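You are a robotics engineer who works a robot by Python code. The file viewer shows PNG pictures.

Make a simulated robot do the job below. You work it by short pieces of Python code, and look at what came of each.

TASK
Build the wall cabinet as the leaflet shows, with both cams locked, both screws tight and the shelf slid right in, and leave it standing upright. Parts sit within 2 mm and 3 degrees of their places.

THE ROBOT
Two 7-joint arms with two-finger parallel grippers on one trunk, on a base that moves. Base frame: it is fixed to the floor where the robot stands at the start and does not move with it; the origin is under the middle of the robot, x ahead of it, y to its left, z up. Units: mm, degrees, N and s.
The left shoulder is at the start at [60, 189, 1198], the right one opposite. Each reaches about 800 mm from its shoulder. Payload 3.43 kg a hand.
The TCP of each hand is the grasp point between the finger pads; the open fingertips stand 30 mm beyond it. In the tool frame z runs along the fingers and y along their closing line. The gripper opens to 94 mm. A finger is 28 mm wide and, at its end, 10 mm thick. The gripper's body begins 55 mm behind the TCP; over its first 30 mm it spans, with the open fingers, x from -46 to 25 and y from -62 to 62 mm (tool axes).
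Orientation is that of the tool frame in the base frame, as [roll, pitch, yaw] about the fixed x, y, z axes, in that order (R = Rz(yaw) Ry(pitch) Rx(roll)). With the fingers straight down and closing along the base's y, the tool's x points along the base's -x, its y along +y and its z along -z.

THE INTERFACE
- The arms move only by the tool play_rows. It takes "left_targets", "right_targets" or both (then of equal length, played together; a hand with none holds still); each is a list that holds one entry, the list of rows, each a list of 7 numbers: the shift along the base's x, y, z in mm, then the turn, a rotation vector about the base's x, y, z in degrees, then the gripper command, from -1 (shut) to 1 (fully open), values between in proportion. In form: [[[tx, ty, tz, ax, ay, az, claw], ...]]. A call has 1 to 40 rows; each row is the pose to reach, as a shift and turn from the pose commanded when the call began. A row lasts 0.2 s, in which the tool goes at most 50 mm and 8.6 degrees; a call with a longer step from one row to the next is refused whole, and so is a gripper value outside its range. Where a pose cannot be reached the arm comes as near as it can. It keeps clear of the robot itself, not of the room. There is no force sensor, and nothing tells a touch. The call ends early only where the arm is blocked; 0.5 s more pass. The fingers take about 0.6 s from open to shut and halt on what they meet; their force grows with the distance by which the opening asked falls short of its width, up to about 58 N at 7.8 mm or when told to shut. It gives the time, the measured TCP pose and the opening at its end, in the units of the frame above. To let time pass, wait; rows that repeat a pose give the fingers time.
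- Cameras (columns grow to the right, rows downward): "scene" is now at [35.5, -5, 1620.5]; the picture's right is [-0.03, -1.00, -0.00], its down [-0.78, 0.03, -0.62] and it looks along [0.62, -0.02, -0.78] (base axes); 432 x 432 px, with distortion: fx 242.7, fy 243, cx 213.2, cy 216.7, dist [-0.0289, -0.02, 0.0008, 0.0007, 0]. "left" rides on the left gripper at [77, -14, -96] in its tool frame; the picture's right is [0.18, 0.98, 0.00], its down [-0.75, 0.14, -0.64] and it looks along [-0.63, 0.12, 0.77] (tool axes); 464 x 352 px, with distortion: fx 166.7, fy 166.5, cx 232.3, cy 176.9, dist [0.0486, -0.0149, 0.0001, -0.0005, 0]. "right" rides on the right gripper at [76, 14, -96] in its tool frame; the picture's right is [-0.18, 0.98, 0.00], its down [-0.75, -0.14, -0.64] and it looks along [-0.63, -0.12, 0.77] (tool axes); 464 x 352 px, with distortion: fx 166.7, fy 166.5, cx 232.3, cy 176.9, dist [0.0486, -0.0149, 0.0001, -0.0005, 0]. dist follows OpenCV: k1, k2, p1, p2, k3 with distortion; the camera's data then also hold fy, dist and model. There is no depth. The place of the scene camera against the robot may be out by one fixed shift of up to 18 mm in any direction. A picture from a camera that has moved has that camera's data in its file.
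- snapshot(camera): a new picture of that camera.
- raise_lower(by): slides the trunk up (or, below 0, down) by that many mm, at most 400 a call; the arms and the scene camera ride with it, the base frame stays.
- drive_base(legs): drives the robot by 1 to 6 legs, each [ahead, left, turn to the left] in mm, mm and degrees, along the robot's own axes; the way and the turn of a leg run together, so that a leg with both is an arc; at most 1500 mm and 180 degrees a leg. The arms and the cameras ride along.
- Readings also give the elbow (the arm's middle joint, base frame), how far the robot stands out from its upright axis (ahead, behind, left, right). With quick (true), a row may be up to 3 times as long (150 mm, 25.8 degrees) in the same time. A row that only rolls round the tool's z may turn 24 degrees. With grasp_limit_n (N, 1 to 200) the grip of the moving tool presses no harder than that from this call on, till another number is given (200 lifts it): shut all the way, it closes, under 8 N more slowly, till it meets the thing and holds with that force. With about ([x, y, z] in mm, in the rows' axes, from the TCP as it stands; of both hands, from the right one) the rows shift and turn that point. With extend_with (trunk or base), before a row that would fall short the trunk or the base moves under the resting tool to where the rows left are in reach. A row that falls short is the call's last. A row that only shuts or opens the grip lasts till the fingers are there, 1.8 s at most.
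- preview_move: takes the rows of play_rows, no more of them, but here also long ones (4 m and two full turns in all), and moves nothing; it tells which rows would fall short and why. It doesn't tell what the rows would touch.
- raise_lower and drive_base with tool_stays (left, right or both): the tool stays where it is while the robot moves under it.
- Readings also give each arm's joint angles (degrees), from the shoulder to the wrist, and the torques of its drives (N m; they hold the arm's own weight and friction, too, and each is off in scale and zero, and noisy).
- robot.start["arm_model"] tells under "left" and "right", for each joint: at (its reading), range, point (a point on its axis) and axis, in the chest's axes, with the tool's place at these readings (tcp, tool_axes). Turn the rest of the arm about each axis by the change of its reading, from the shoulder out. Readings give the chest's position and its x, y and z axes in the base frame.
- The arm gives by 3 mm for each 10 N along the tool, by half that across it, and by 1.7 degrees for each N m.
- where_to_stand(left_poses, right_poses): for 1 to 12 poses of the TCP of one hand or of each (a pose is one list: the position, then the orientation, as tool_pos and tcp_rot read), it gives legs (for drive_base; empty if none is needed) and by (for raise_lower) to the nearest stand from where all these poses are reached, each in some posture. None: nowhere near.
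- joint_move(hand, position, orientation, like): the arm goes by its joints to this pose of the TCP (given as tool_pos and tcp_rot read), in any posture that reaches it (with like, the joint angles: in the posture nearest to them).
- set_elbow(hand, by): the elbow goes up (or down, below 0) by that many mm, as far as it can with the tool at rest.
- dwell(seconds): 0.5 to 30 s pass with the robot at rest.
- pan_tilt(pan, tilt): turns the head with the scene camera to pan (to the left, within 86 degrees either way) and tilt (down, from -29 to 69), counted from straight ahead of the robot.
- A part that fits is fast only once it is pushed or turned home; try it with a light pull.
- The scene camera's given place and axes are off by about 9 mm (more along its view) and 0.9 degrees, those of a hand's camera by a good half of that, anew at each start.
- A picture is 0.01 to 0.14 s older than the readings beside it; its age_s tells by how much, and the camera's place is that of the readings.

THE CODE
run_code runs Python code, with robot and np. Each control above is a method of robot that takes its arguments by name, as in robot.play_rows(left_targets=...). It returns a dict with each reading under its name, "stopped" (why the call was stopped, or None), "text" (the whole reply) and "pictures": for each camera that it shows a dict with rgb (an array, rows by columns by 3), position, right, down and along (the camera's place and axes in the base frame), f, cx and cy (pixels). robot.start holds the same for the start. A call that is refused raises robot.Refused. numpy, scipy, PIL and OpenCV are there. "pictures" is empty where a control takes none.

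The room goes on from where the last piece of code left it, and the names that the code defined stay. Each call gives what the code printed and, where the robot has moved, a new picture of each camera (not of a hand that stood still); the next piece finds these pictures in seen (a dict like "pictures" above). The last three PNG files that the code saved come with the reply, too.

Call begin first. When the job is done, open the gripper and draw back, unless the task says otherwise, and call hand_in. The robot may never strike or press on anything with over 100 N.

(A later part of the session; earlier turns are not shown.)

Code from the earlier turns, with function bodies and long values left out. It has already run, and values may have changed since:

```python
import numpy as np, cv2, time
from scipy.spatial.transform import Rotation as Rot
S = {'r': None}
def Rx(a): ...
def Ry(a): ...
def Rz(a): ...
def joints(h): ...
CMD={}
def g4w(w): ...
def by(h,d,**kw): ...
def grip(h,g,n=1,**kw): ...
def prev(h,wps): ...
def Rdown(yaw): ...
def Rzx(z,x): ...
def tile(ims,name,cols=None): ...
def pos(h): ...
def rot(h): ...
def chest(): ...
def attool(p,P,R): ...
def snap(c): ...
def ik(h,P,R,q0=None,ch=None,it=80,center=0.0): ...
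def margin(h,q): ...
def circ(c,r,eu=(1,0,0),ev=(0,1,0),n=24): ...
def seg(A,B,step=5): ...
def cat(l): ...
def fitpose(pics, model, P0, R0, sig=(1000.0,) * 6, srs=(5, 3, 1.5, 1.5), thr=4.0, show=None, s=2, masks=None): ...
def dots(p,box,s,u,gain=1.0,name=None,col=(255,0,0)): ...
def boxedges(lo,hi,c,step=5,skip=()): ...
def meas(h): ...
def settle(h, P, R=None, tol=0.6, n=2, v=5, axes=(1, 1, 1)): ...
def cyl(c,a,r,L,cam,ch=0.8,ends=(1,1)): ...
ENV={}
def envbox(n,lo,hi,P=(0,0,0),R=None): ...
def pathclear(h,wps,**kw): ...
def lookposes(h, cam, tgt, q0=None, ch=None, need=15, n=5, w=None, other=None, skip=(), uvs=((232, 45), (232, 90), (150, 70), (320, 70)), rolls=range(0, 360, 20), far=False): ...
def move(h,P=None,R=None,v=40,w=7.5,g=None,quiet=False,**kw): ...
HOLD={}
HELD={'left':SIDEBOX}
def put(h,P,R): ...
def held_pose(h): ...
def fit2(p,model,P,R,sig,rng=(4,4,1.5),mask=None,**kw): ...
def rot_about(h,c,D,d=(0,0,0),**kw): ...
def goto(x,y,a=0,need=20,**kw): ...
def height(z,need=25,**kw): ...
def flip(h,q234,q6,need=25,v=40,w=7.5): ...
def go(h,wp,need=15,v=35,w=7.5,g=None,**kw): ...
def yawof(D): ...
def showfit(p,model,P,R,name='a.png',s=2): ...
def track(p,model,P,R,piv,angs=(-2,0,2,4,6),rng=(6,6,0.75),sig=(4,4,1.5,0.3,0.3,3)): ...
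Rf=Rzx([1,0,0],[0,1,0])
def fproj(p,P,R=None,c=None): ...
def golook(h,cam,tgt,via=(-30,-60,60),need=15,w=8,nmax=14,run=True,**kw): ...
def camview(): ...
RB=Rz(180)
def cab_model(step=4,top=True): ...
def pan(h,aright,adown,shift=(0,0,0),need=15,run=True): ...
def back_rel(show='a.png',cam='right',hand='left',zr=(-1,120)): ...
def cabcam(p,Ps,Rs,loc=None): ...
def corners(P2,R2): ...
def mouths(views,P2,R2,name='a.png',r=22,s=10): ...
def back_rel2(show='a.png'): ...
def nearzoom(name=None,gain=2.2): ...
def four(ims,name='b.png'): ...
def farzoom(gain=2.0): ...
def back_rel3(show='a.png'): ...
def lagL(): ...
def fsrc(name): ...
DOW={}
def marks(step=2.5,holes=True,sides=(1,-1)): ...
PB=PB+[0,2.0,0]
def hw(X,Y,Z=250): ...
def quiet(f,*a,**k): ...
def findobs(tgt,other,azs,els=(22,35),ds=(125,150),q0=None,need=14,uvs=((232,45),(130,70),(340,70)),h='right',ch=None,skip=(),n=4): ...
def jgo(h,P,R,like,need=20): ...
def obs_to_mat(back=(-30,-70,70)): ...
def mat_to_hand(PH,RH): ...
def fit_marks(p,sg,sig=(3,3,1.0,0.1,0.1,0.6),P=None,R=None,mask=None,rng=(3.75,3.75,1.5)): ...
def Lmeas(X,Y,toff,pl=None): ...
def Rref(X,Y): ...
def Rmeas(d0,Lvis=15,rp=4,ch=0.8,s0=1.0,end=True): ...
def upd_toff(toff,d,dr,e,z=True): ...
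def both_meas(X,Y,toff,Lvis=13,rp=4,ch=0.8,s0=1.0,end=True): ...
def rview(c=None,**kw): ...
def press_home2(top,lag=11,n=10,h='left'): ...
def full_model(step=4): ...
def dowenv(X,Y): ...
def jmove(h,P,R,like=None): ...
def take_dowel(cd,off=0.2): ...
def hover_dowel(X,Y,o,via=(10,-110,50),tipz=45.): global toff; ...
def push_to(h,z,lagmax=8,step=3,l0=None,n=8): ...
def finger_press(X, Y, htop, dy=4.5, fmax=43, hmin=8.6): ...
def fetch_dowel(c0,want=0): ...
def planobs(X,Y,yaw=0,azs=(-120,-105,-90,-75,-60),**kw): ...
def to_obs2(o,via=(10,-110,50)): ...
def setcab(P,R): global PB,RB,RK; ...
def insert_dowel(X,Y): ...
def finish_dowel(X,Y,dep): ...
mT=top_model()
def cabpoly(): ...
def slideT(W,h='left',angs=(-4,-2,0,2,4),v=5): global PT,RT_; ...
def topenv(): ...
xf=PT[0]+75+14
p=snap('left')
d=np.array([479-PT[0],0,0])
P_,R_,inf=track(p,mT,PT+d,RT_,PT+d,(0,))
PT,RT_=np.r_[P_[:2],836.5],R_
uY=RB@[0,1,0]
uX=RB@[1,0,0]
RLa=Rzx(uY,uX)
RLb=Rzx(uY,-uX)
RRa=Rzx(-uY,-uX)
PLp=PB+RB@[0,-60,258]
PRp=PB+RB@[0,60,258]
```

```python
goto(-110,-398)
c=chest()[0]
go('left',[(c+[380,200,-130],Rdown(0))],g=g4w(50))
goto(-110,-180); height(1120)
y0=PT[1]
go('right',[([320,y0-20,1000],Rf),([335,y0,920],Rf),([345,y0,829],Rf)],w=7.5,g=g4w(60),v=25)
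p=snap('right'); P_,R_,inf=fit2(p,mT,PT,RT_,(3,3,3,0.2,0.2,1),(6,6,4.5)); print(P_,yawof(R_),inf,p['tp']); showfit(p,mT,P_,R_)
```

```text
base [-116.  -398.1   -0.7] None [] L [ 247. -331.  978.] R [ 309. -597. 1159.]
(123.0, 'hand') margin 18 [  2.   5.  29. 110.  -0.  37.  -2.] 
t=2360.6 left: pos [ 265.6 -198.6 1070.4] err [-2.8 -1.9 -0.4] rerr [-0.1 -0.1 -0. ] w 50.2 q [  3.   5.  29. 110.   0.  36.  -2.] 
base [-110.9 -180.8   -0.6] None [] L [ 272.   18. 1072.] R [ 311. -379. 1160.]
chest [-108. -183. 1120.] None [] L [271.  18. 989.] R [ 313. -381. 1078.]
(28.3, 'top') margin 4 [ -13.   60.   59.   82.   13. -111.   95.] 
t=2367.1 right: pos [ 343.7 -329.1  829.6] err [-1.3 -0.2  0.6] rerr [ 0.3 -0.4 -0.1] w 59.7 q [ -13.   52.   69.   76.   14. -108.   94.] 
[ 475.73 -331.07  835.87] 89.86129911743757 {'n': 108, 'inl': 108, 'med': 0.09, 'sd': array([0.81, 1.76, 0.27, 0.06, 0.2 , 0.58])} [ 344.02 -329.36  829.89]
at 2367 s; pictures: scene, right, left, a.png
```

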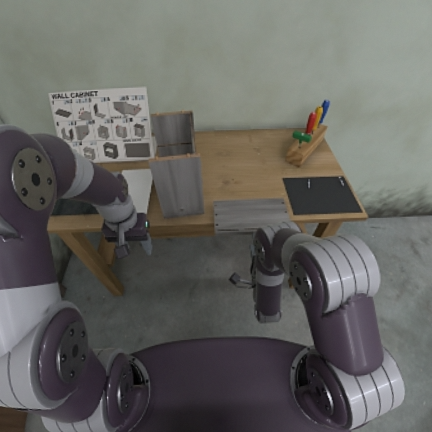

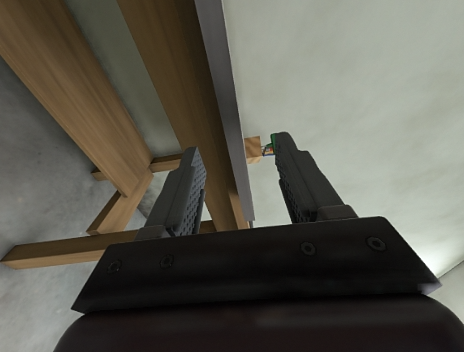

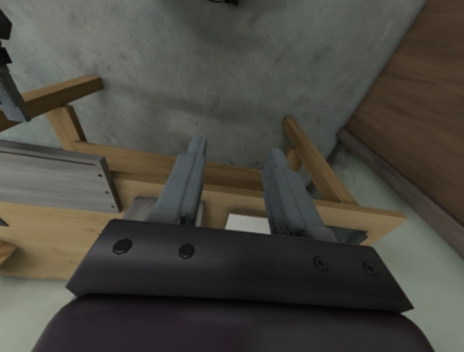

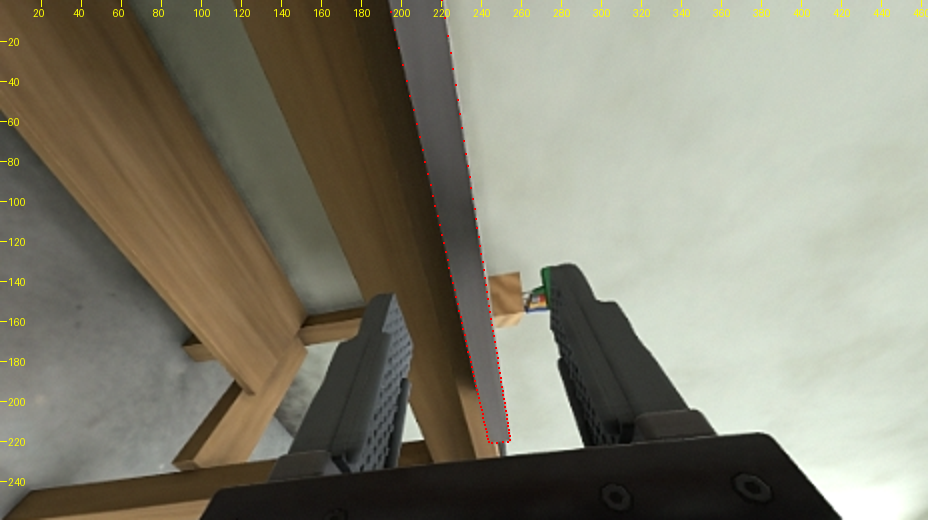

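```python
PT=np.array([477,-330,836.0])
move('right',[418,-330,830],v=12,quiet=True); print(settle('right',[418,-330,827.8]))
grip('right',-1,grasp_limit_n=200)
p=snap('right'); PS_=PT.copy(); PS_[2]=p['tp'][2]+8
HOLD['right']=(p['tR'].T@(PS_-p['tp']),p['tR'].T@RT_); print(HOLD['right'])
by('right',[0,0,15],v=4,quiet=True); by('right',[0,0,50],v=10)
TOPBOX=(np.array([-135,-75,-16.]),np.array([135,75,0.]))
ENV.pop('top'); HELD['right']=TOPBOX
go('right',[([300,-340,1000],None)],v=20)
wp=[(None,Rx(-90)@Rf),(None,Rx(-180)@Rf)]; print(pathclear('right',wp))
```

```text
[ 0.83 -0.26  1.02]
t=2371.1 right: pos [ 419.  -329.8  828.7] err [-0.3 -0.1  0.3] rerr [ 0.2 -0.3  0.1] w 20.4 q [ -9.  56.  61.  69.   9. -96.  91.] 
(array([ 0.62,  7.73, 58.55]), array([[ 1.,  0.,  0.],
       [-0.,  0.,  1.],
       [ 0., -1.,  0.]]))
t=2374.0 right: pos [ 417.4 -330.   893.7] err [-1.8 -0.4  0.3] rerr [ 0.2 -0.   0. ] w 20.4 q [ -9.  40.  63.  81.   9. -94.  91.] 
(35.5, 'sR') margin 10 [ -12.    8.   70.  118.   12. -105.   93.] 
t=2376.3 right: pos [ 300.2 -338.9 1000.7] err [0.2 1.1 0.7] rerr [ 0.2 -0.1 -0. ] w 20.4 q [ -13.    8.   69.  118.   13. -104.   94.] 
((49.7, 'table'), 'ikerr', 0.0, 'margin', 6, array([ -12.,   16.,   61.,  122.,   12., -109.,  -86.]))
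at 2376 s; pictures: scene, right
```

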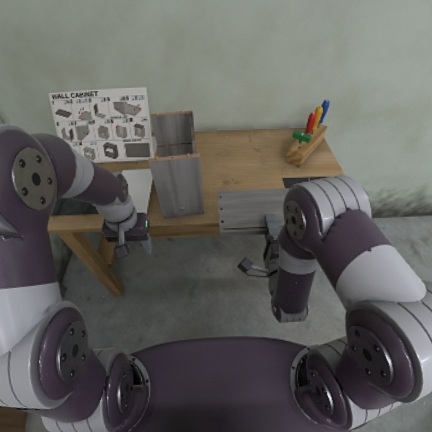

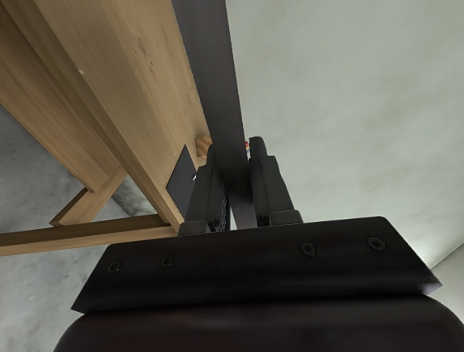

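```python
go('right',wp,w=5)
height(1330)
P_,R_=held_pose('right'); print(P_,R_.round(2))
# final pose of the panel in its own frame: grooved face down, +Y to the back
def topR(): return RB@Ry(180)
def topP(h=0): return PB+[0,0,250+h]
c=chest()[0]
go('right',[(c+[440,-150,-110],None)],v=25)
wp=[(c+[470,-100,-110],Rz(45)@CMD['right'][1]),(c+[505,30,-110],Rz(yawof(RB)-90)@CMD['right'][1])]
print(pathclear('right',wp),prev('right',wp)); print(pos('left'))
print(np.degrees(Rot.from_matrix((wp[1][1]@HOLD['right'][1])@topR().T).as_rotvec()))
```

```text
(49.7, 'table') margin 6 [ -12.   16.   61.  122.   12. -109.  -86.] 
t=2384.3 right: pos [ 298.4 -340.3 1000.4] err [-1.6 -0.3  0.4] rerr [-0.   0.3  0.1] w 20.4 q [ -13.    7.   69.  118.   12. -104.  -87.] 
chest [-107. -182. 1330.] None [] L [ 272.   18. 1211.] R [ 299. -339. 1220.]
[ 358.32 -340.92 1212.11] [[ 0.01 -1.   -0.  ]
 [-1.   -0.01  0.  ]
 [-0.    0.   -1.  ]]
(135.1, 'sR') margin 14 [-13.   9.  66. 113.  12. -98. -88.] 
t=2388.9 right: pos [ 332.5 -332.4 1223.4] err [-0.5 -0.3  3. ] rerr [ 0.  -0.1 -0. ] w 20.4 q [-13.   8.  66. 114.  12. -98. -88.] 
((0.4, 'hand'), 'ikerr', 0.0, 'margin', 17, array([ -2.,  48.,  35.,  62., -93., -92., -54.])) every row is in reach
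[ 272.19   17.84 1211.3 ]
[-0.14  0.13  0.38]
at 2389 s; pictures: scene, right, left
```

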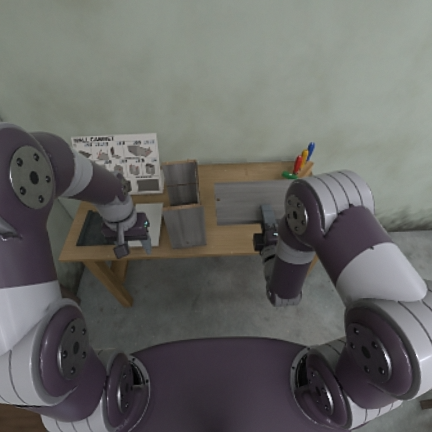

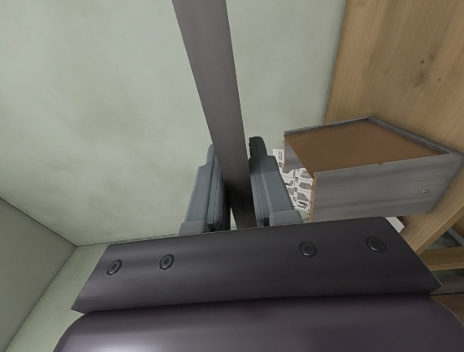

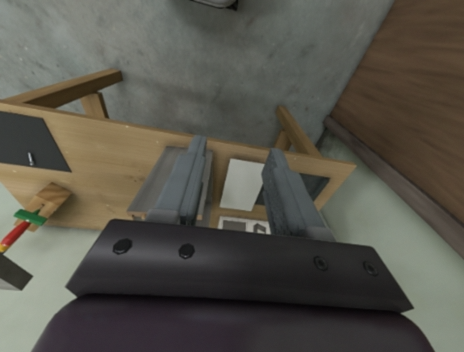

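```python
c=chest()[0]
go('left',[(c+[420,260,-110],Rdown(0))])
flip('left',[12,54,112],-64)
print(rot('left').round(2),pos('left'))
wl=[(c+[480,330,-110],Rzx([0.7,-0.7,0],[0.7,0.7,0])),(c+[495,270,-110],RLb)]
print(pathclear('left',wl),prev('left',wl))
```

```text
(173.1, 'held') margin 12 [ 12.  16.  15. 106.  -0.  43. -11.] 
t=2390.4 left: pos [ 312.8   76.6 1222.5] err [-0.2 -1.2  2.1] rerr [ 0.  -0.1  0.1] w 50.2 q [ 12.  16.  16. 106.   0.  43. -11.] 
(112.7, 'sR') every row is in reach
t=2392.8 left: pos [ 369.2   87.  1165.4] err [-0.4 -1.6 -0.1] rerr [-0.3  0.2  0.1] w 50.2 q [ 12.  16.  49. 116.  -0. -66. -11.] 
[[-0.43 -0.11  0.89]
 [ 0.1   0.98  0.17]
 [-0.9   0.17 -0.41]] [ 369.18   86.95 1165.4 ]
((130.6, 'sR'), 'ikerr', 0.0, 'margin', 5, array([  35.,   56.,   30.,   49., -112., -110.,  -50.])) every row is in reach
at 2393 s; pictures: scene, left
```

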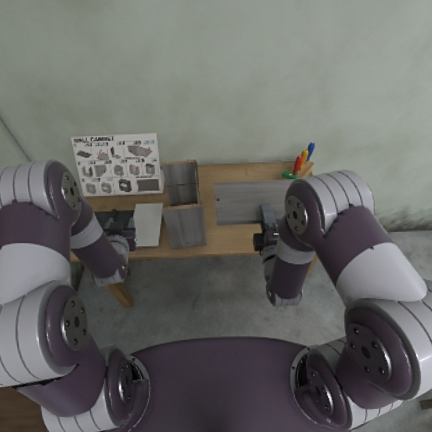

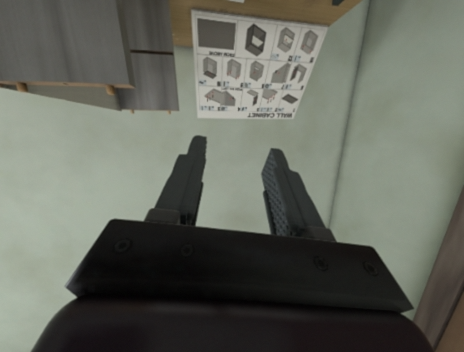

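```python
wl=[(c+[480,330,-110],Rzx([0.7,-0.7,0],[0.7,0.7,0])),(c+[495,235,-110],RLb)]
go('left',wl,g=g4w(50))
Rr=Rz(yawof(RB)-90)@Rx(-180)@Rf
go('right',[(c+[470,-110,-110],Rz(45)@CMD['right'][1]),(c+[510,0,-110],Rr)],w=5,v=25)
goto(125,-165)
P_,R_=held_pose('right'); print(P_,np.degrees(Rot.from_matrix(R_@topR().T).as_rotvec()))
def top_m2(step=3):
    def m(c):
        l=boxedges((-135,-75,-16),(135,75,0),c,step=step)
        if c[2]>10: l+=[circ((X,Y,0),r,n=14) for X in(-127,127) for Y,r in((-50,4),(-5,3.5),(40,4))]
        return cat(l)
    return m
mT2=top_m2()
pl=snap('left'); ps=snap('scene')
P2,R2,inf=fit2(pl,mT2,P_,R_,(3,3,3,1,1,1),(4.5,4.5,4.5)); print(P2-P_,np.degrees(Rot.from_matrix(R2@R_.T).as_rotvec()),inf); showfit(pl,mT2,P2,R2)
u=fproj(ps,P_[None])[0]; dots(ps,(u[0]-75,u[1]-75,u[0]+75,u[1]+75),6,fproj(ps,mT2(R_.T@(ps['position']-P_))[0]@R_.T+P_),1.3,'b.png')
```

```text
(130.6, 'sR') margin 9 [  31.   52.   34.   54. -111. -106.  -53.] 
t=2397.4 left: pos [ 388.4   49.7 1219.9] err [ 0.4 -3.1 -0.5] rerr [ 0.3  0.  -0.3] w 50.2 q [  31.   51.   35.   54. -111. -106.  -53.] 
(70.3, 'hand') margin 17 [  1.  49.  34.  60. -95. -94. -54.] 
t=2401.9 right: pos [ 401.6 -182.9 1220.6] err [-1.4 -0.7  0.2] rerr [ 0.  -0.3 -0.1] w 20.4 q [  2.  48.  35.  61. -95. -94. -55.] 
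base [ 120.7 -163.5   -0.7] None [] L [ 623.   65. 1221.] R [ 637. -168. 1220.]
[ 632.27 -109.16 1212.35] [ 0.35 -0.03 -0.18]
[-2.15 -1.17  1.74] [-0.3   0.06  0.23] {'n': 227, 'inl': 217, 'med': 0.09, 'sd': array([1.78, 1.18, 0.09, 0.06, 0.06, 0.61])}
at 2404 s; pictures: scene, right, left, a.png, b.png
```

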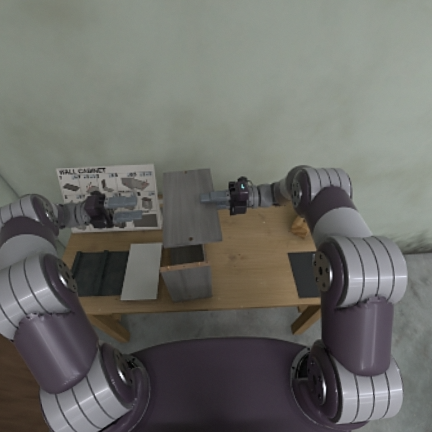

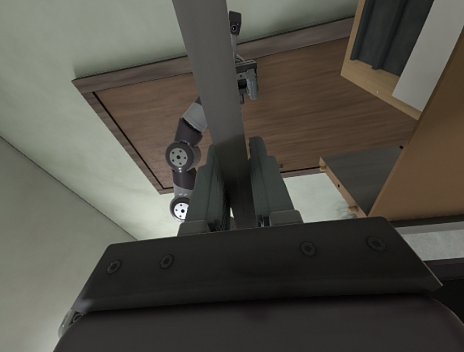

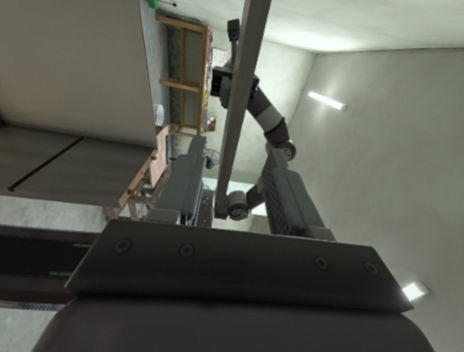

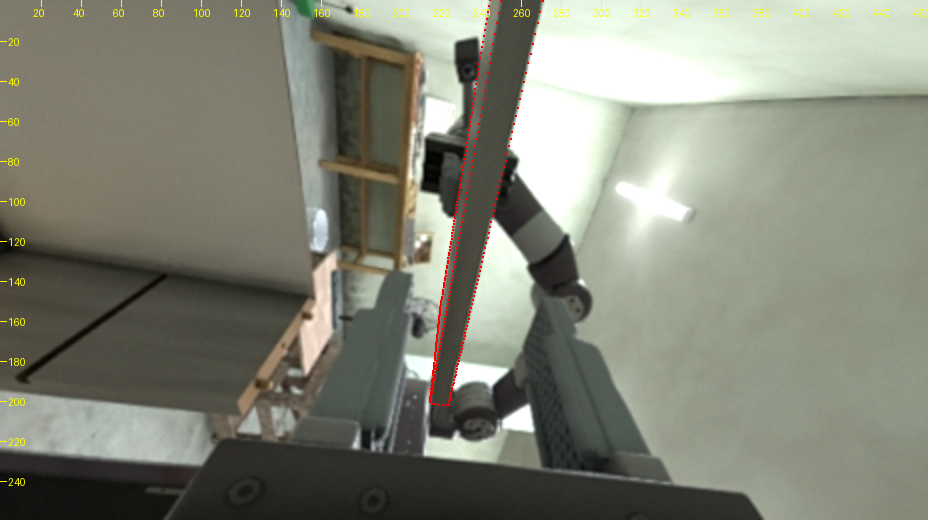

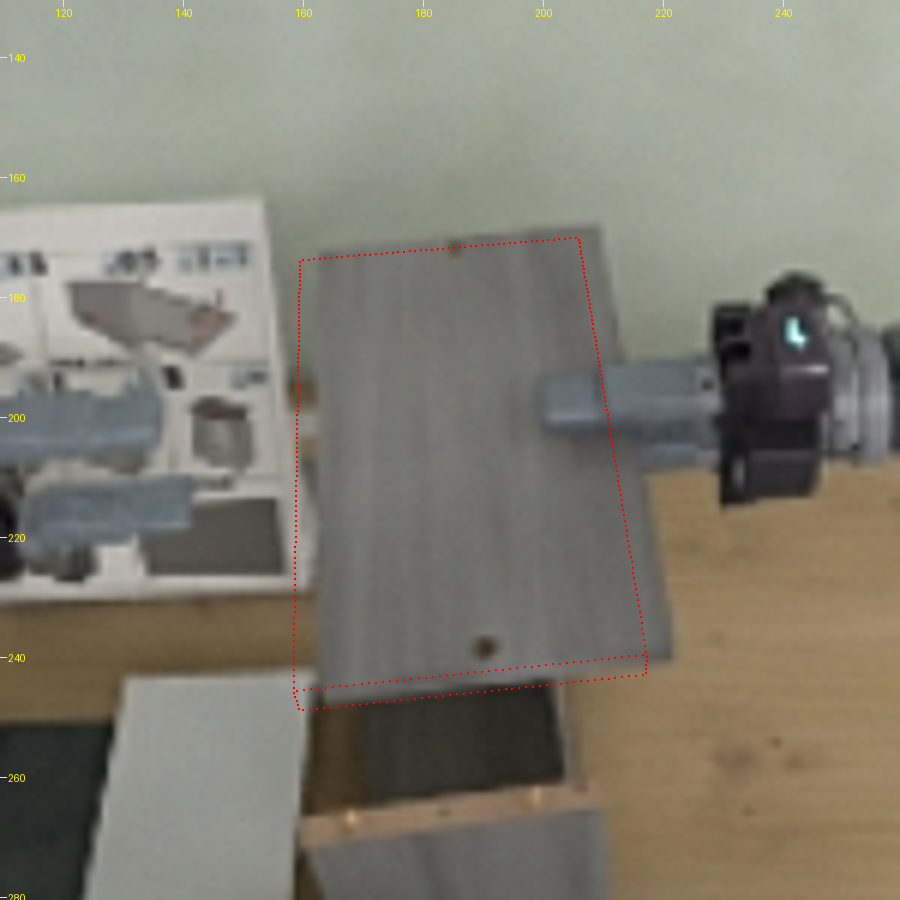

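```python
P_=P_+[-1,-0.5,1.5]; R_=topR()
Pg=P_+R_@[0,-75+40,-8]; print(Pg)
move('left',Pg-RLb[:,2]*85,RLb,v=10,quiet=True); print(settle('left',Pg-RLb[:,2]*85))
by('left',RLb[:,2]*85,v=10,quiet=True); print(settle('left',Pg))
grip('left',-1,grasp_limit_n=200)
Pl,Rl=meas('left'); P_,R_=held_pose('right')
print(Rl.T@(P_-Pl),np.degrees(Rot.from_matrix(Rl.T@R_@(RLb.T@topR()).T).as_rotvec()))
grip('right',g4w(50),3)
M=RLb.T@topR(); t=Rl.T@(P_-Pl); t[1]=-8.0*np.sign(RLb[2,1]); HOLD['left']=(t,M); print(t)
HELD.pop('right'); HELD['left']=TOPBOX
by('right',-CMD['right'][1][:,2]*110,v=20)
pr=snap('right'); P_,R_=held_pose('left'); P2,R2,inf=fit2(pr,mT2,P_,R_,(3,3,3,1,1,1),(4.5,4.5,4.5)); print(P2-P_,np.degrees(Rot.from_matrix(R2@R_.T).as_rotvec()),inf); showfit(pr,mT2,P2,R2)
```

```text
[ 628.32  -74.78 1221.85]
[-0.87 -0.78 -0.2 ]
[-0.14  1.42  0.24]
t=2411.0 left: pos [ 627.7  -71.6 1222.6] err [-3.8  1.4 -0.4] rerr [ 0.4  0.1 -0.2] w 19.9 q [ 15.  41.  42.  65. -98. -95. -58.] 
[-0.27 -7.6  36.81] [0.38 0.15 0.36]
t=2412.6 right: pos [ 634.7 -168.4 1222.6] err [-2.7 -0.7  2.3] rerr [-0.2 -0.   0.1] w 50.1 q [  2.  48.  35.  61. -95. -94. -54.] 
[-0.27 -8.   36.81]
t=2414.4 right: pos [ 641.5 -277.3 1220.5] err [-4.4  0.1  0.4] rerr [-0.2 -0.   0.1] w 50.1 q [  14.   53.   31.   55. -105. -102.  -51.] 
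[-1.86  1.14  1.38] [ 0.02 -0.05 -0.26] {'n': 136, 'inl': 131, 'med': 0.1, 'sd': array([1.61, 1.02, 1.19, 0.9 , 0.09, 0.71])}
at 2414 s; pictures: scene, right, left, a.png
```

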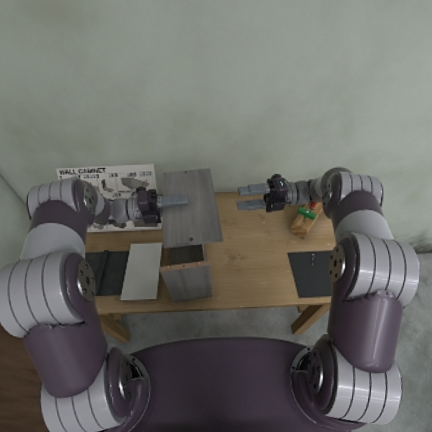

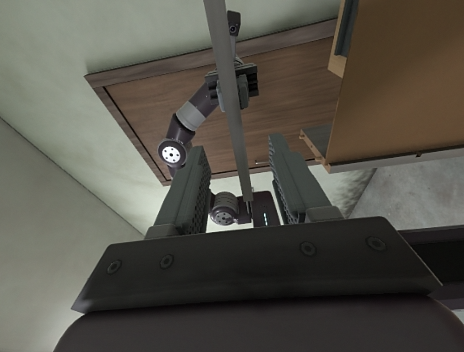

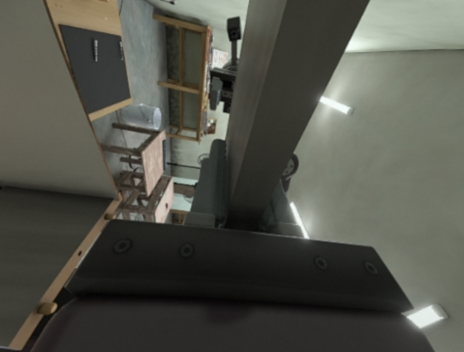

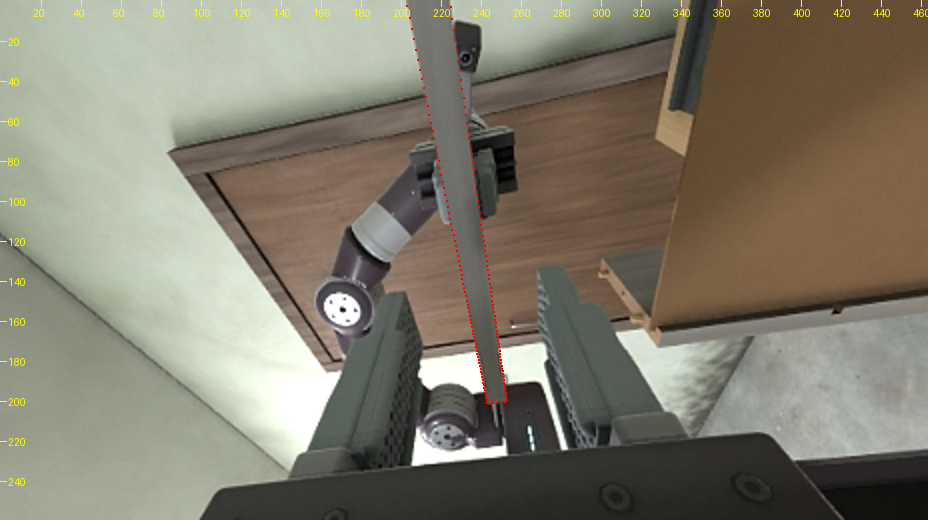

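```python
go('right',[(CMD['right'][0]+[0,-60,0],None)],g=g4w(8))
Pt,Rt=put('left',topP(28),topR())
go('left',[(Pt+[0,0,50],Rt),(Pt,Rt)],v=15,need=12)
def cw(v): return PB+RB@np.array(v,float)
VW={}
q0=np.array([-30,65,40,55,-45,-70,120.])
for k,(cam,tgt) in dict(A=((225,185,280),(110,40,255)),B=((-200,190,280),(-110,40,255)),C=((140,215,275),(110,40,255)),D=((0,270,300),(0,75,250)),E=((275,20,275),(135,0,255)),F=((-135,215,275),(-110,40,255))).items():
    print(k,cw(cam).round()); o=[]
    for qq in(q0,joints('right')): o+=lookposes('right',cw(cam),cw(tgt),q0=qq,w=8,need=18,n=2,uvs=((232,70),(150,80),(320,80)))
    VW[k]=o
```

```text
(83.0, 'held') margin 7 [  21.   60.   27.   49. -109. -108.  -48.] 
t=2415.5 right: pos [ 643.2 -339.3 1220.5] err [-2.7 -2.   0.4] rerr [-0.2  0.1  0.1] w 8.8 q [  21.   58.   28.   49. -109. -108.  -48.] 
(18.4, 'dow127_40') margin 18 [  19.   61.   40.   52. -102.  -96.  -63.] 
t=2417.7 left: pos [ 624.2  -37.  1122.1] err [-2.3  0.  -0.4] rerr [ 0.4  0.1 -0.3] w 19.9 q [  20.   60.   40.   52. -103.  -96.  -63.] 
A [ 421. -277. 1116.]
   45 [ 507. -228. 1051.] z [ 0.22  0.86 -0.45] x [-0.91  0.35  0.22] [  9.  39.  53.  91. -84. -63. 102.] (32.3, 'sR') (320, 80)
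   45 [ 521. -235. 1069.] z [ 0.33  0.78 -0.53] x [-0.94  0.32 -0.11] [  8.  30.  55.  96. -75. -58.  82.] (40.5, 'sR') (320, 80)
   42 [ 448. -173. 1167.] z [ 0.16  0.96 -0.25] x [-0.06 -0.24 -0.97] [  3.  23.  50. 112. -83. -76.  -5.] (35.0, 'held') (150, 80)
   42 [ 468. -185. 1175.] z [ 0.15  0.98 -0.1 ] x [-0.34 -0.05 -0.94] [  6.  31.  47. 108. -88. -84.  14.] (29.7, 'held') (150, 80)
B [ 845. -246. 1116.]
C [ 508. -300. 1112.]
   43 [ 562. -208. 1058.] z [-0.01  1.   -0.02] x [-0.8  -0.    0.59] [  8.  68.  36.  63. -99. -91. 139.] (30.1, 'back') (232, 70)
   43 [ 574. -207. 1077.] z [-0.04  1.   -0.05] x [-0.96 -0.02  0.29] [   7.   63.   39.   61. -101.  -90.  123.] (30.1, 'back') (232, 70)
   44 [ 446. -199. 1119.] z [-0.11  0.87 -0.48] x [ 0.77 -0.23 -0.6 ] [   4.   24.   51.  100. -104.  -63.  -42.] (35.6, 'held') (150, 80)
   44 [ 444. -201. 1094.] z [ 0.03  0.86 -0.51] x [ 0.93 -0.21 -0.29] [  4.  23.  57. 101. -92. -59. -71.] (39.8, 'sR') (150, 80)
D [ 652. -343. 1136.]
   42 [ 700. -235. 1152.] z [ 0.25  0.81 -0.53] x [-0.22 -0.48 -0.85] [   5.   40.   41.   58. -104.  -60.   52.] (58.8, 'held') (320, 80)
   42 [ 665. -229. 1168.] z [-0.13  0.92 -0.37] x [-0.22 -0.39 -0.89] [   6.   54.   32.   47. -116.  -86.   61.] (60.3, 'held') (232, 70)
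   47 [ 613. -237. 1173.] z [0.28 0.96 0.03] x [ 0.9  -0.26 -0.35] [ 11.  44.  44.  76. -85. -90. -53.] (63.2, 'held') (320, 80)
   46 [ 583. -247. 1123.] z [ 0.05  0.96 -0.28] x [ 1.   -0.07 -0.05] [  12.   43.   44.   72. -105.  -79.  -66.] (60.2, 'held') (232, 70)
E [ 357. -117. 1112.]
   28 [ 455.  -82. 1169.] z [ 0.79  0.61 -0.11] x [-0.28  0.19 -0.94] [-54.  17.  68. 108.  16. -95.  22.] (20.0, 'held') (150, 80)
   27 [ 441. -101. 1029.] z [ 0.75  0.62 -0.22] x [-0.27  0.6   0.75] [ -52.   47.   70.   86.   11. -101.  145.] (19.7, 'sR') (320, 80)
   26 [ 429.  -30. 1074.] z [ 0.83  0.13 -0.54] x [ 0.12 -0.99 -0.06] [-77.  31.  53.  90.  71. -55. -93.] (27.4, 'sR') (150, 80)
   26 [ 432.  -25. 1099.] z [ 0.8   0.27 -0.53] x [ 0.05 -0.92 -0.39] [-74.  26.  51.  99.  57. -56. -67.] (25.6, 'sR') (150, 80)
F [ 782. -277. 1112.]
   35 [ 794. -169. 1160.] z [ 0.21  0.94 -0.26] x [ 0.21 -0.3  -0.93] [  0.  82.   8.  31. -97. -72.  47.] (23.6, 'held') (320, 80)
   29 [ 691. -201. 1108.] z [-0.31  0.81 -0.5 ] x [ 0.88  0.04 -0.48] [   1.   85.    4.   29. -126.  -93.   -2.] (23.8, 'held') (150, 80)
   47 [ 693. -203. 1083.] z [-0.17  0.84 -0.52] x [ 0.98  0.11 -0.16] [   1.   76.   14.   39. -122.  -80.  -30.] (34.0, 'back') (150, 80)
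   46 [ 704. -203. 1061.] z [-0.04  0.87 -0.48] x [0.97 0.14 0.19] [   2.   76.   19.   40. -115.  -74.  -54.] (34.5, 'back') (150, 80)
at 2418 s; pictures: scene, right, left
```

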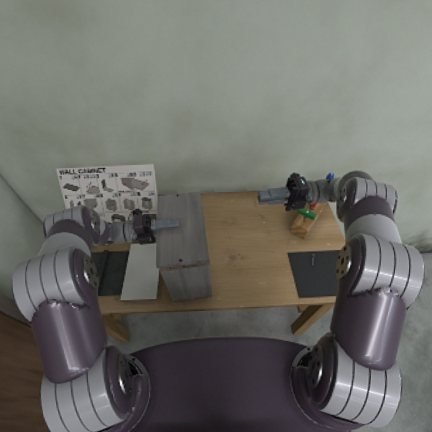

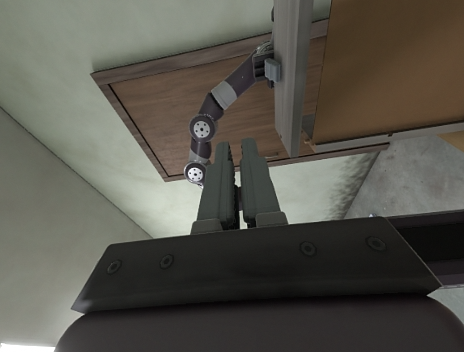

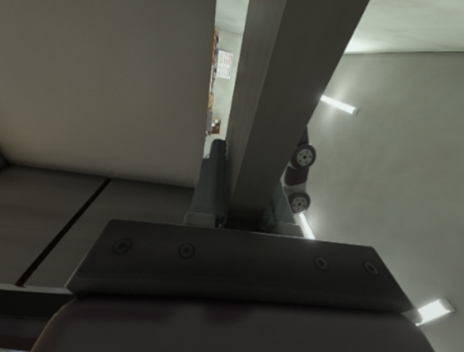

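```python
def hitbox(c,P,lo,hi,Pb,Rb,sh=0.35):
    o=Rb.T@(c-Pb); d=(P-c)@Rb; d=np.where(np.abs(d)<1e-9,1e-9,d); t1=(np.array(lo)+sh-o)/d; t2=(np.array(hi)-sh-o)/d
    tn=np.minimum(t1,t2).max(1); tf=np.maximum(t1,t2).min(1); return (tn<tf)&(tn<1)&(tf>0)
CABB=[((119,-75,0),(135,75,250)),((-135,-75,0),(-119,75,250)),((-124.5,63.5,-5),(124.5,66.5,255)),((-135,-75,-16),(135,75,0))]
def occl(cw_,Pw,topP_=None,sh=0.35):
    k=np.zeros(len(Pw),bool)
    for lo,hi in CABB: k|=hitbox(cw_,Pw,lo,hi,PB,RB,sh)
    if topP_ is not None: k|=hitbox(cw_,Pw,*TOPBOX,*topP_,sh)
    return k
def cabM(tp=None,dow=True,step=3):
    def m(c):
        l=[]
        for lo,hi in CABB[:2]: l+=boxedges(lo,hi,c,step)
        l+=boxedges(*CABB[3],c,step*2)
        l+=[seg((-124,66.5,255),(124,66.5,255),step)] if c[2]<255 else [seg((-124,63.5,255),(124,63.5,255),step)]
        if dow:
            for X,Y in DOW: l.append(cyl(np.array([X,Y,253.5]),np.array([0,0,1.]),4,6,c,0,(0,0)))
        P,T=cat(l); k=~occl(cw(c),P@RB.T+PB,tp)
        k&=(P[:,2]>200)|(np.arange(len(P))%3==0)
        return P[k],T[k]
    return m
def topM(tp,step=3):
    def m(c):
        l=boxedges((-135,-75,-16),(135,75,0),c,step=step)
        for sg in(-1,1):
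            for sy in(-1,1): l.append(seg((sg*135,sy*75,-15),(sg*135,sy*75,-1),1.0))
        if c[2]>8: l+=[circ((X,Y,0),r,n=20) for X in(-127,127) for Y,r in((-50,4),(-5,3.5),(40,4)) if abs(c[2])/np.linalg.norm(c-[X,Y,0])>0.18]
        P,T=cat(l); k=~occl(tp[0]+tp[1]@c,P@tp[1].T+tp[0],tp); return P[k],T[k]
    return m
def cabcam2(p,tp,rng=(3.75,3.75,3),dow=True):
    P1,R1,i1=fit2(p,cabM(tp,dow),PB,RB,(2,2,2,0.3,0.3,0.4),rng); D=RB@R1.T
    print('  cab',i1['inl'],i1['n'],(P1+R1@[0,0,250]-cw((0,0,250))).round(1)); return attool(p,PB+D@(p['tp']-P1),D@p['tR'])
def toprel(P,R):
    n=RB.T@(P+R@[-127,-5,0]-PB)-[127,-5,250]; f=RB.T@(P+R@[127,-5,0]-PB)-[-127,-5,250]
    return n,f,np.degrees(Rot.from_matrix(RB.T@R@topR().T@RB).as_rotvec())
def showtop(p,tp,name='a.png',box=None,s=2):
    M=np.r_[cabM(tp)(RB.T@(p['position']-PB))[0]@RB.T+PB,topM(tp)(tp[1].T@(p['position']-tp[0]))[0]@tp[1].T+tp[0]]
    return dots(p,box or (0,0,464,250),s,fproj(p,M),1.5,name)
cA=golook('right',cw((225,165,232)),cw((120,20,262)),via=(0,-90,20),need=18,uvs=((232,70),(150,80),(320,80)))
tp=held_pose('left'); pA=cabcam2(snap('right'),tp)
P2,R2,i2=fitpose([pA],topM(tp),*tp,(2,2,1.5,0.5,0.5,0.6),srs=(6,4,2.5,1.5)); print(toprel(P2,R2),toprel(*tp),i2); showtop(pA,(P2,R2),s=3)
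```

```text
look [ 425. -164. 1142.] [ 0.15  0.99 -0.02] [ 0.22 -0.06 -0.97] (43.8, 'held') [  2.  35.  58. 102. -84. -90. -28.] (150, 80)
  cab 84 93 [ 0.9 -2.3 -3.4]
(array([ 4.58, -4.23, 30.14]), array([ 4.61, -0.57, 30.94]), array([-0.41,  0.18, -0.82])) (array([ 2.66, -1.24, 27.47]), array([ 2.67,  0.17, 26.59]), array([-0.37, -0.2 , -0.32])) {'n': 269, 'inl': 260, 'med': 0.09, 'sd': array([0.19, 0.49, 0.23, 0.06, 0.08, 0.09])}
at 2421 s; pictures: scene, right, a.png
```

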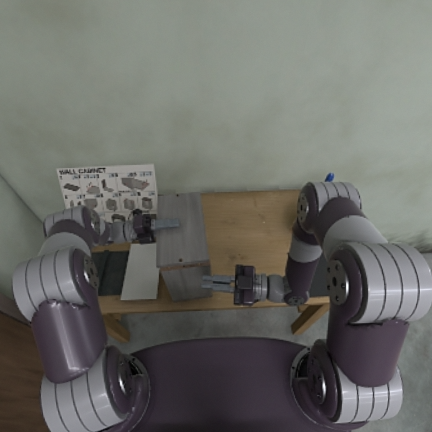

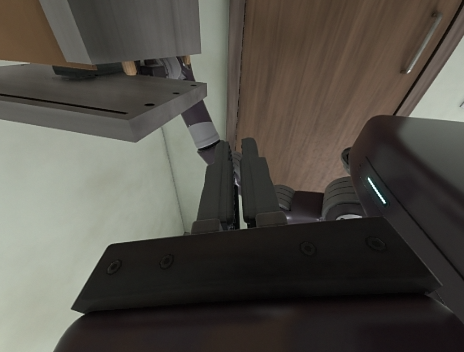

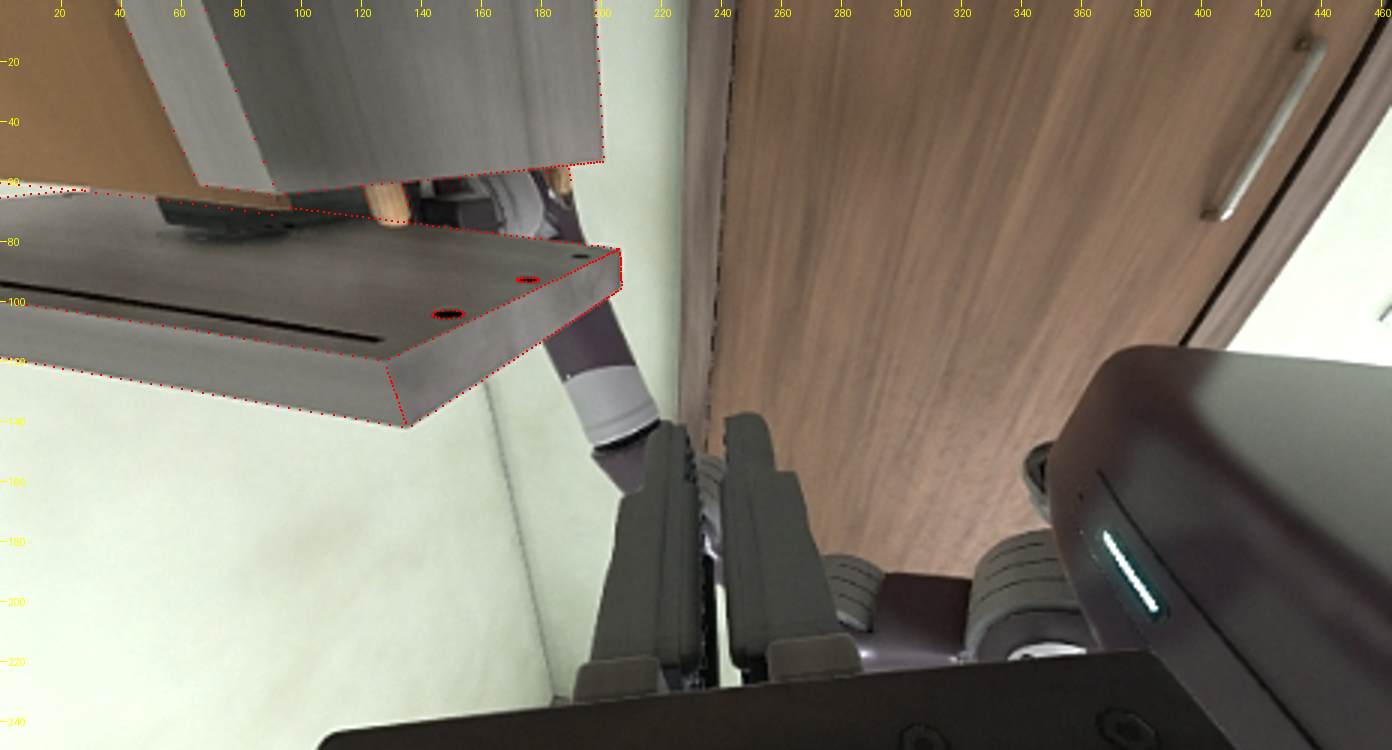

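```python
def topfix(n,f,r,h,gain=1.0,rg=1.0,tilt=(0,0),v=4):
    # move the held top so that the measured offsets vanish
    m=(n+f)/2; d=RB@(-m*[gain,gain,0])+[0,0,gain*(h-m[2])]
    D=RB@Rot.from_rotvec(np.radians(-(r-[tilt[0],tilt[1],0])*rg)).as_matrix()@RB.T
    rot_about('left',cw((0,-5,250+m[2])),D,d,v=v,w=0.5,quiet=True)
topfix(*toprel(P2,R2),17,rg=0.8)
def view_top(tp=None):
    tp=tp or held_pose('left'); return cabcam2(snap('right'),tp)
Pl,Rl=meas('left'); 
tp=held_pose('left'); pA=view_top(); P2,R2,i2=fitpose([pA],topM(tp),*tp,(3,3,2,0.5,0.5,0.6),srs=(6,4,2.5,1.5)); print(*toprel(P2,R2),i2['inl'],i2['n']); tp=(P2,R2)
VA_=(CMD['right'][0].copy(),CMD['right'][1].copy())
cD=golook('right',cw((0,260,215)),cw((0,75,255)),via=(0,-60,0),need=18,uvs=((232,70),(232,100)),rolls=range(0,360,10))
pD=view_top(tp); P3,R3,i3=fitpose([pD],topM(tp),*tp,(2,2,1.5,0.5,0.5,0.6),srs=(4,2.5,1.5)); print(*toprel(P3,R3),i3['inl'],i3['n']); showtop(pD,(P3,R3),'a.png',s=3)
```

```text
cab 91 97 [ 1.1 -1.8 -3.7]
[ 6.52  9.49 13.04] [ 6.68 18.42 11.53] [-1.18 -0.32 -2.02] 115 166
look [ 608. -248. 1123.] [-0.01  1.    0.1 ] [ 0.65  0.08 -0.76] (18.9, 'held') [  12.   66.   33.   56. -100. -101.  -17.] (232, 70)
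  cab 89 98 [ 0.4  0.2 -3.2]
[ 1.86 10.6  16.48] [ 2.24 23.8  12.35] [-1.88 -0.88 -2.99] 128 161
at 2425 s; pictures: scene, right, left, a.png
```

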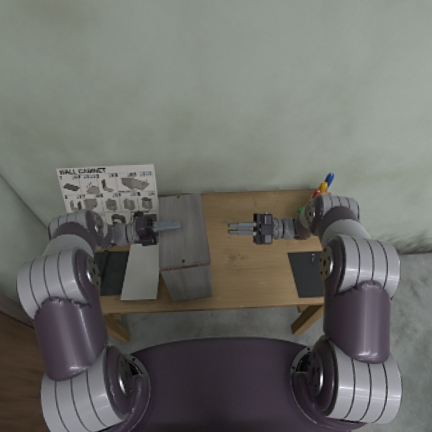

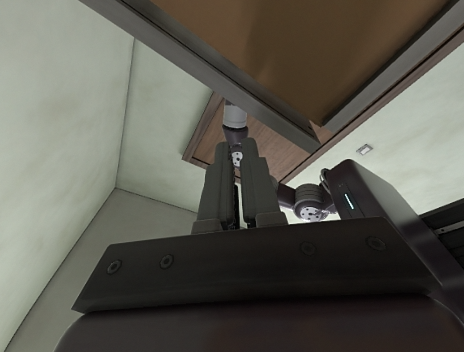

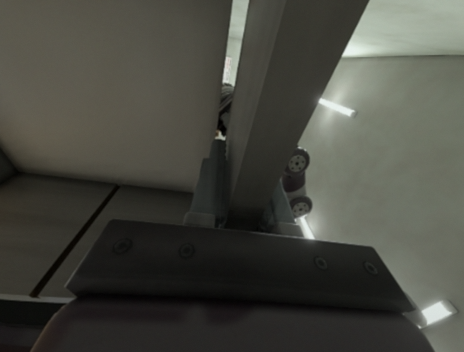

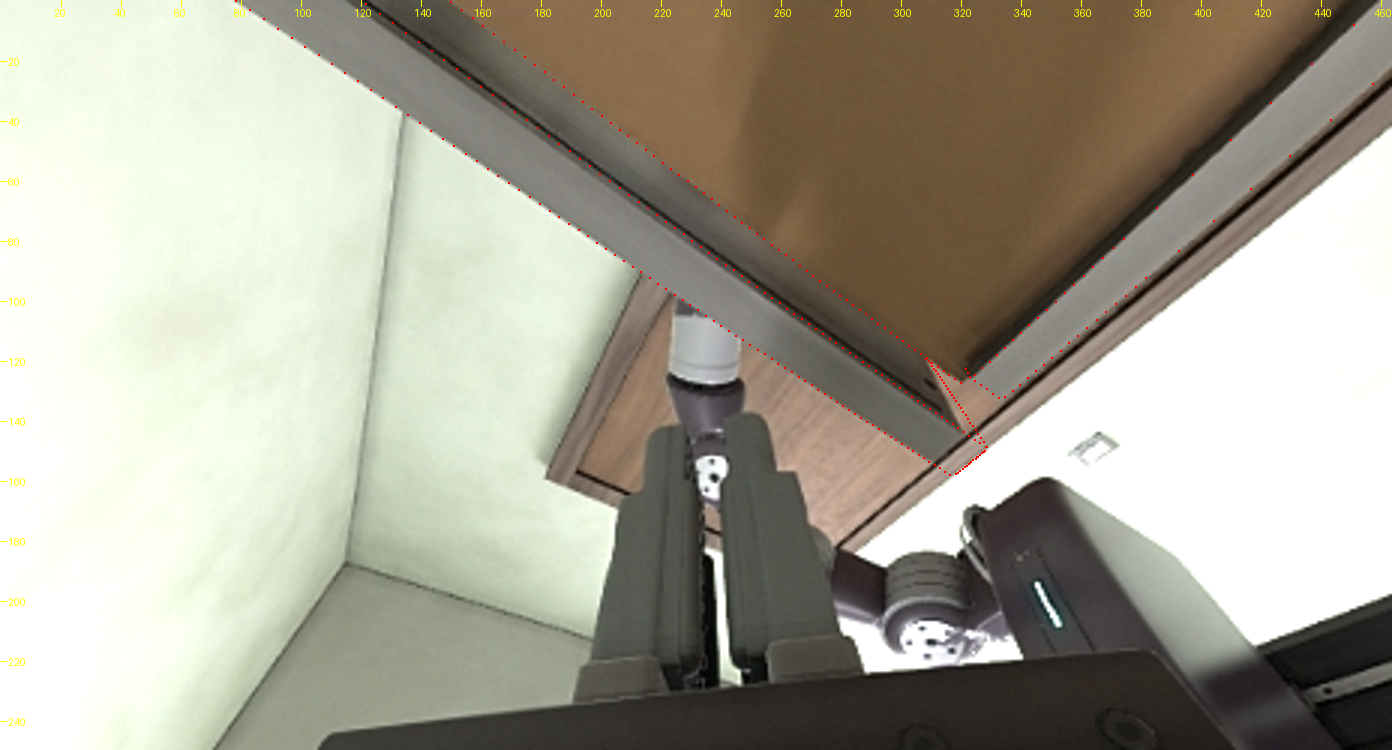

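```python
Pk,Rk=held_pose('left'); print('kin',*toprel(Pk,Rk))
D=RB@Rot.from_rotvec(np.radians([-0.04,0.38,-0.5])).as_matrix()@RB.T; tp=(Pk+RB@[1.9,-1.9,3.5],D@Rk)
def fittop(pics,tp,sig=(1.5,1.5,1.5,0.3,0.3,0.5),srs=(3,2,1.5)):
    P,R,i=fitpose(pics,topM(tp),*tp,sig,srs=srs); n,f,r=toprel(P,R); print('near',n.round(2),'far',f.round(2),'rot',r.round(2),i['inl'],i['n'],i['sd']); return P,R
t1=fittop([pA],tp); t2=fittop([pD],tp); t3=fittop([pA,pD],t1)
tile([showtop(pA,t3,None,(0,20,230,150),5),showtop(pD,t3,None,(120,30,350,160),5)],'a.png',cols=1)
```

```text
kin [-1.46  4.15 13.55] [-1.44  1.38 13.84] [0.08 0.07 0.62]
near [ 0.32  1.17 16.06] far [ 0.34  0.44 18.84] rot [0.25 0.63 0.16] 216 226 [0.2  0.49 0.21 0.05 0.08 0.1 ]
near [ 2.59  2.47 17.42] far [ 2.59  2.25 18.21] rot [-0.42  0.18  0.05] 182 201 [0.6  0.67 0.36 0.21 0.11 0.35]
near [ 0.56  1.58 16.  ] far [ 0.57  1.24 18.01] rot [0.25 0.45 0.08] 353 420 [0.11 0.23 0.08 0.04 0.03 0.07]
at 2425 s; pictures: a.png
```

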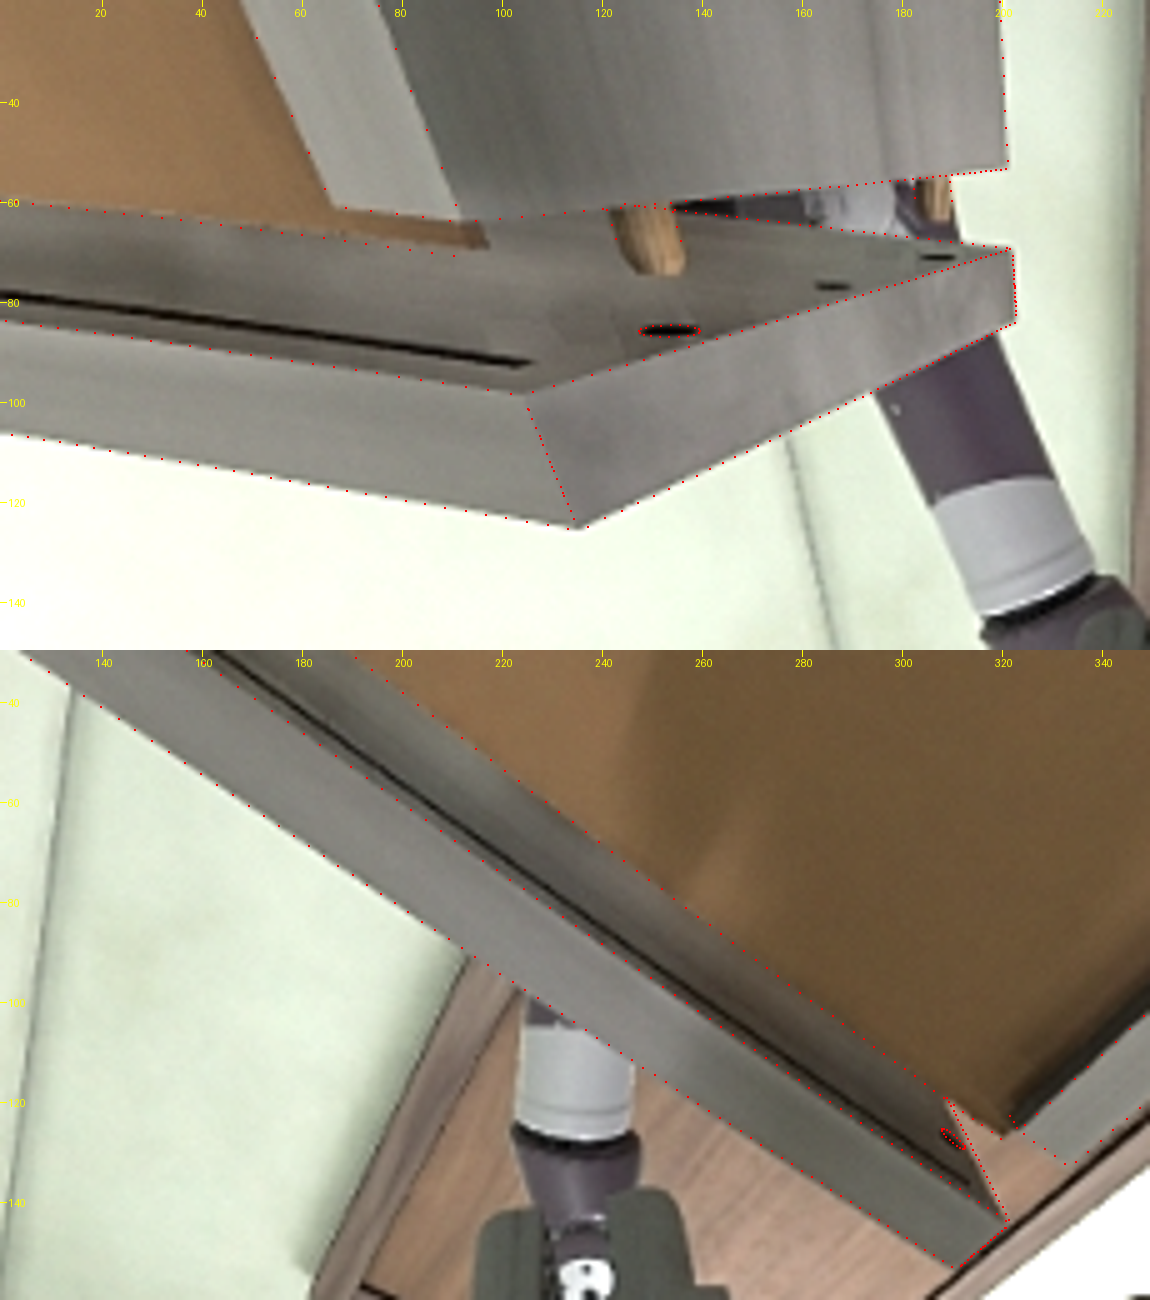

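```python
tp=t3; Pl,Rl=meas('left'); HOLD['left']=(Rl.T@(tp[0]-Pl),Rl.T@tp[1])
cG=golook('right',cw((-25,190,228)),cw((-135,75,252)),via=(0,-50,0),need=16,uvs=((232,70),(150,80),(320,80)),rolls=range(0,360,15))
pG=view_top(tp); t4=fittop([pG],tp)
cF=golook('right',cw((-150,205,228)),cw((-127,60,252)),via=(0,-50,0),need=16,uvs=((232,70),(150,80),(320,80)),rolls=range(0,360,15))
pF=view_top(tp); t5=fittop([pF],tp)
t6=fittop([pA,pG,pF],tp)
def around(p,c,r=(60,45)): u=fproj(p,cw(c)[None])[0]; return (u[0]-r[0],u[1]-r[1],u[0]+r[0],u[1]+r[1])
tile([showtop(pG,t6,None,around(pG,(-127,70,255)),6),showtop(pF,t6,None,around(pF,(-127,70,255)),6)],'a.png')
```

```text
look [ 749. -206. 1135.] [0.58 0.82 0.03] [-0.25  0.21 -0.95] (31.9, 'held') [  2.  66.  25.  65. -59. -79.  40.] (232, 70)
  cab 38 48 [ 2.7  2.1 -3.4]
near [ 2.04  5.01 17.74] far [ 2.05  2.37 17.27] rot [ 0.07 -0.11  0.59] 120 124 [0.39 0.61 0.34 0.15 0.14 0.34]
no pose of 1
  cab 39 49 [ 2.7  2.  -3.3]
near [ 2.12  4.98 17.57] far [ 2.13  2.4  17.32] rot [ 0.05 -0.06  0.58] 119 125 [0.39 0.61 0.34 0.14 0.13 0.34]
near [ 0.75  1.82 15.89] far [ 0.75  1.94 17.5 ] rot [ 0.22  0.36 -0.03] 390 444 [0.17 0.22 0.07 0.04 0.01 0.03]
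at 2428 s; pictures: scene, right, a.png
```

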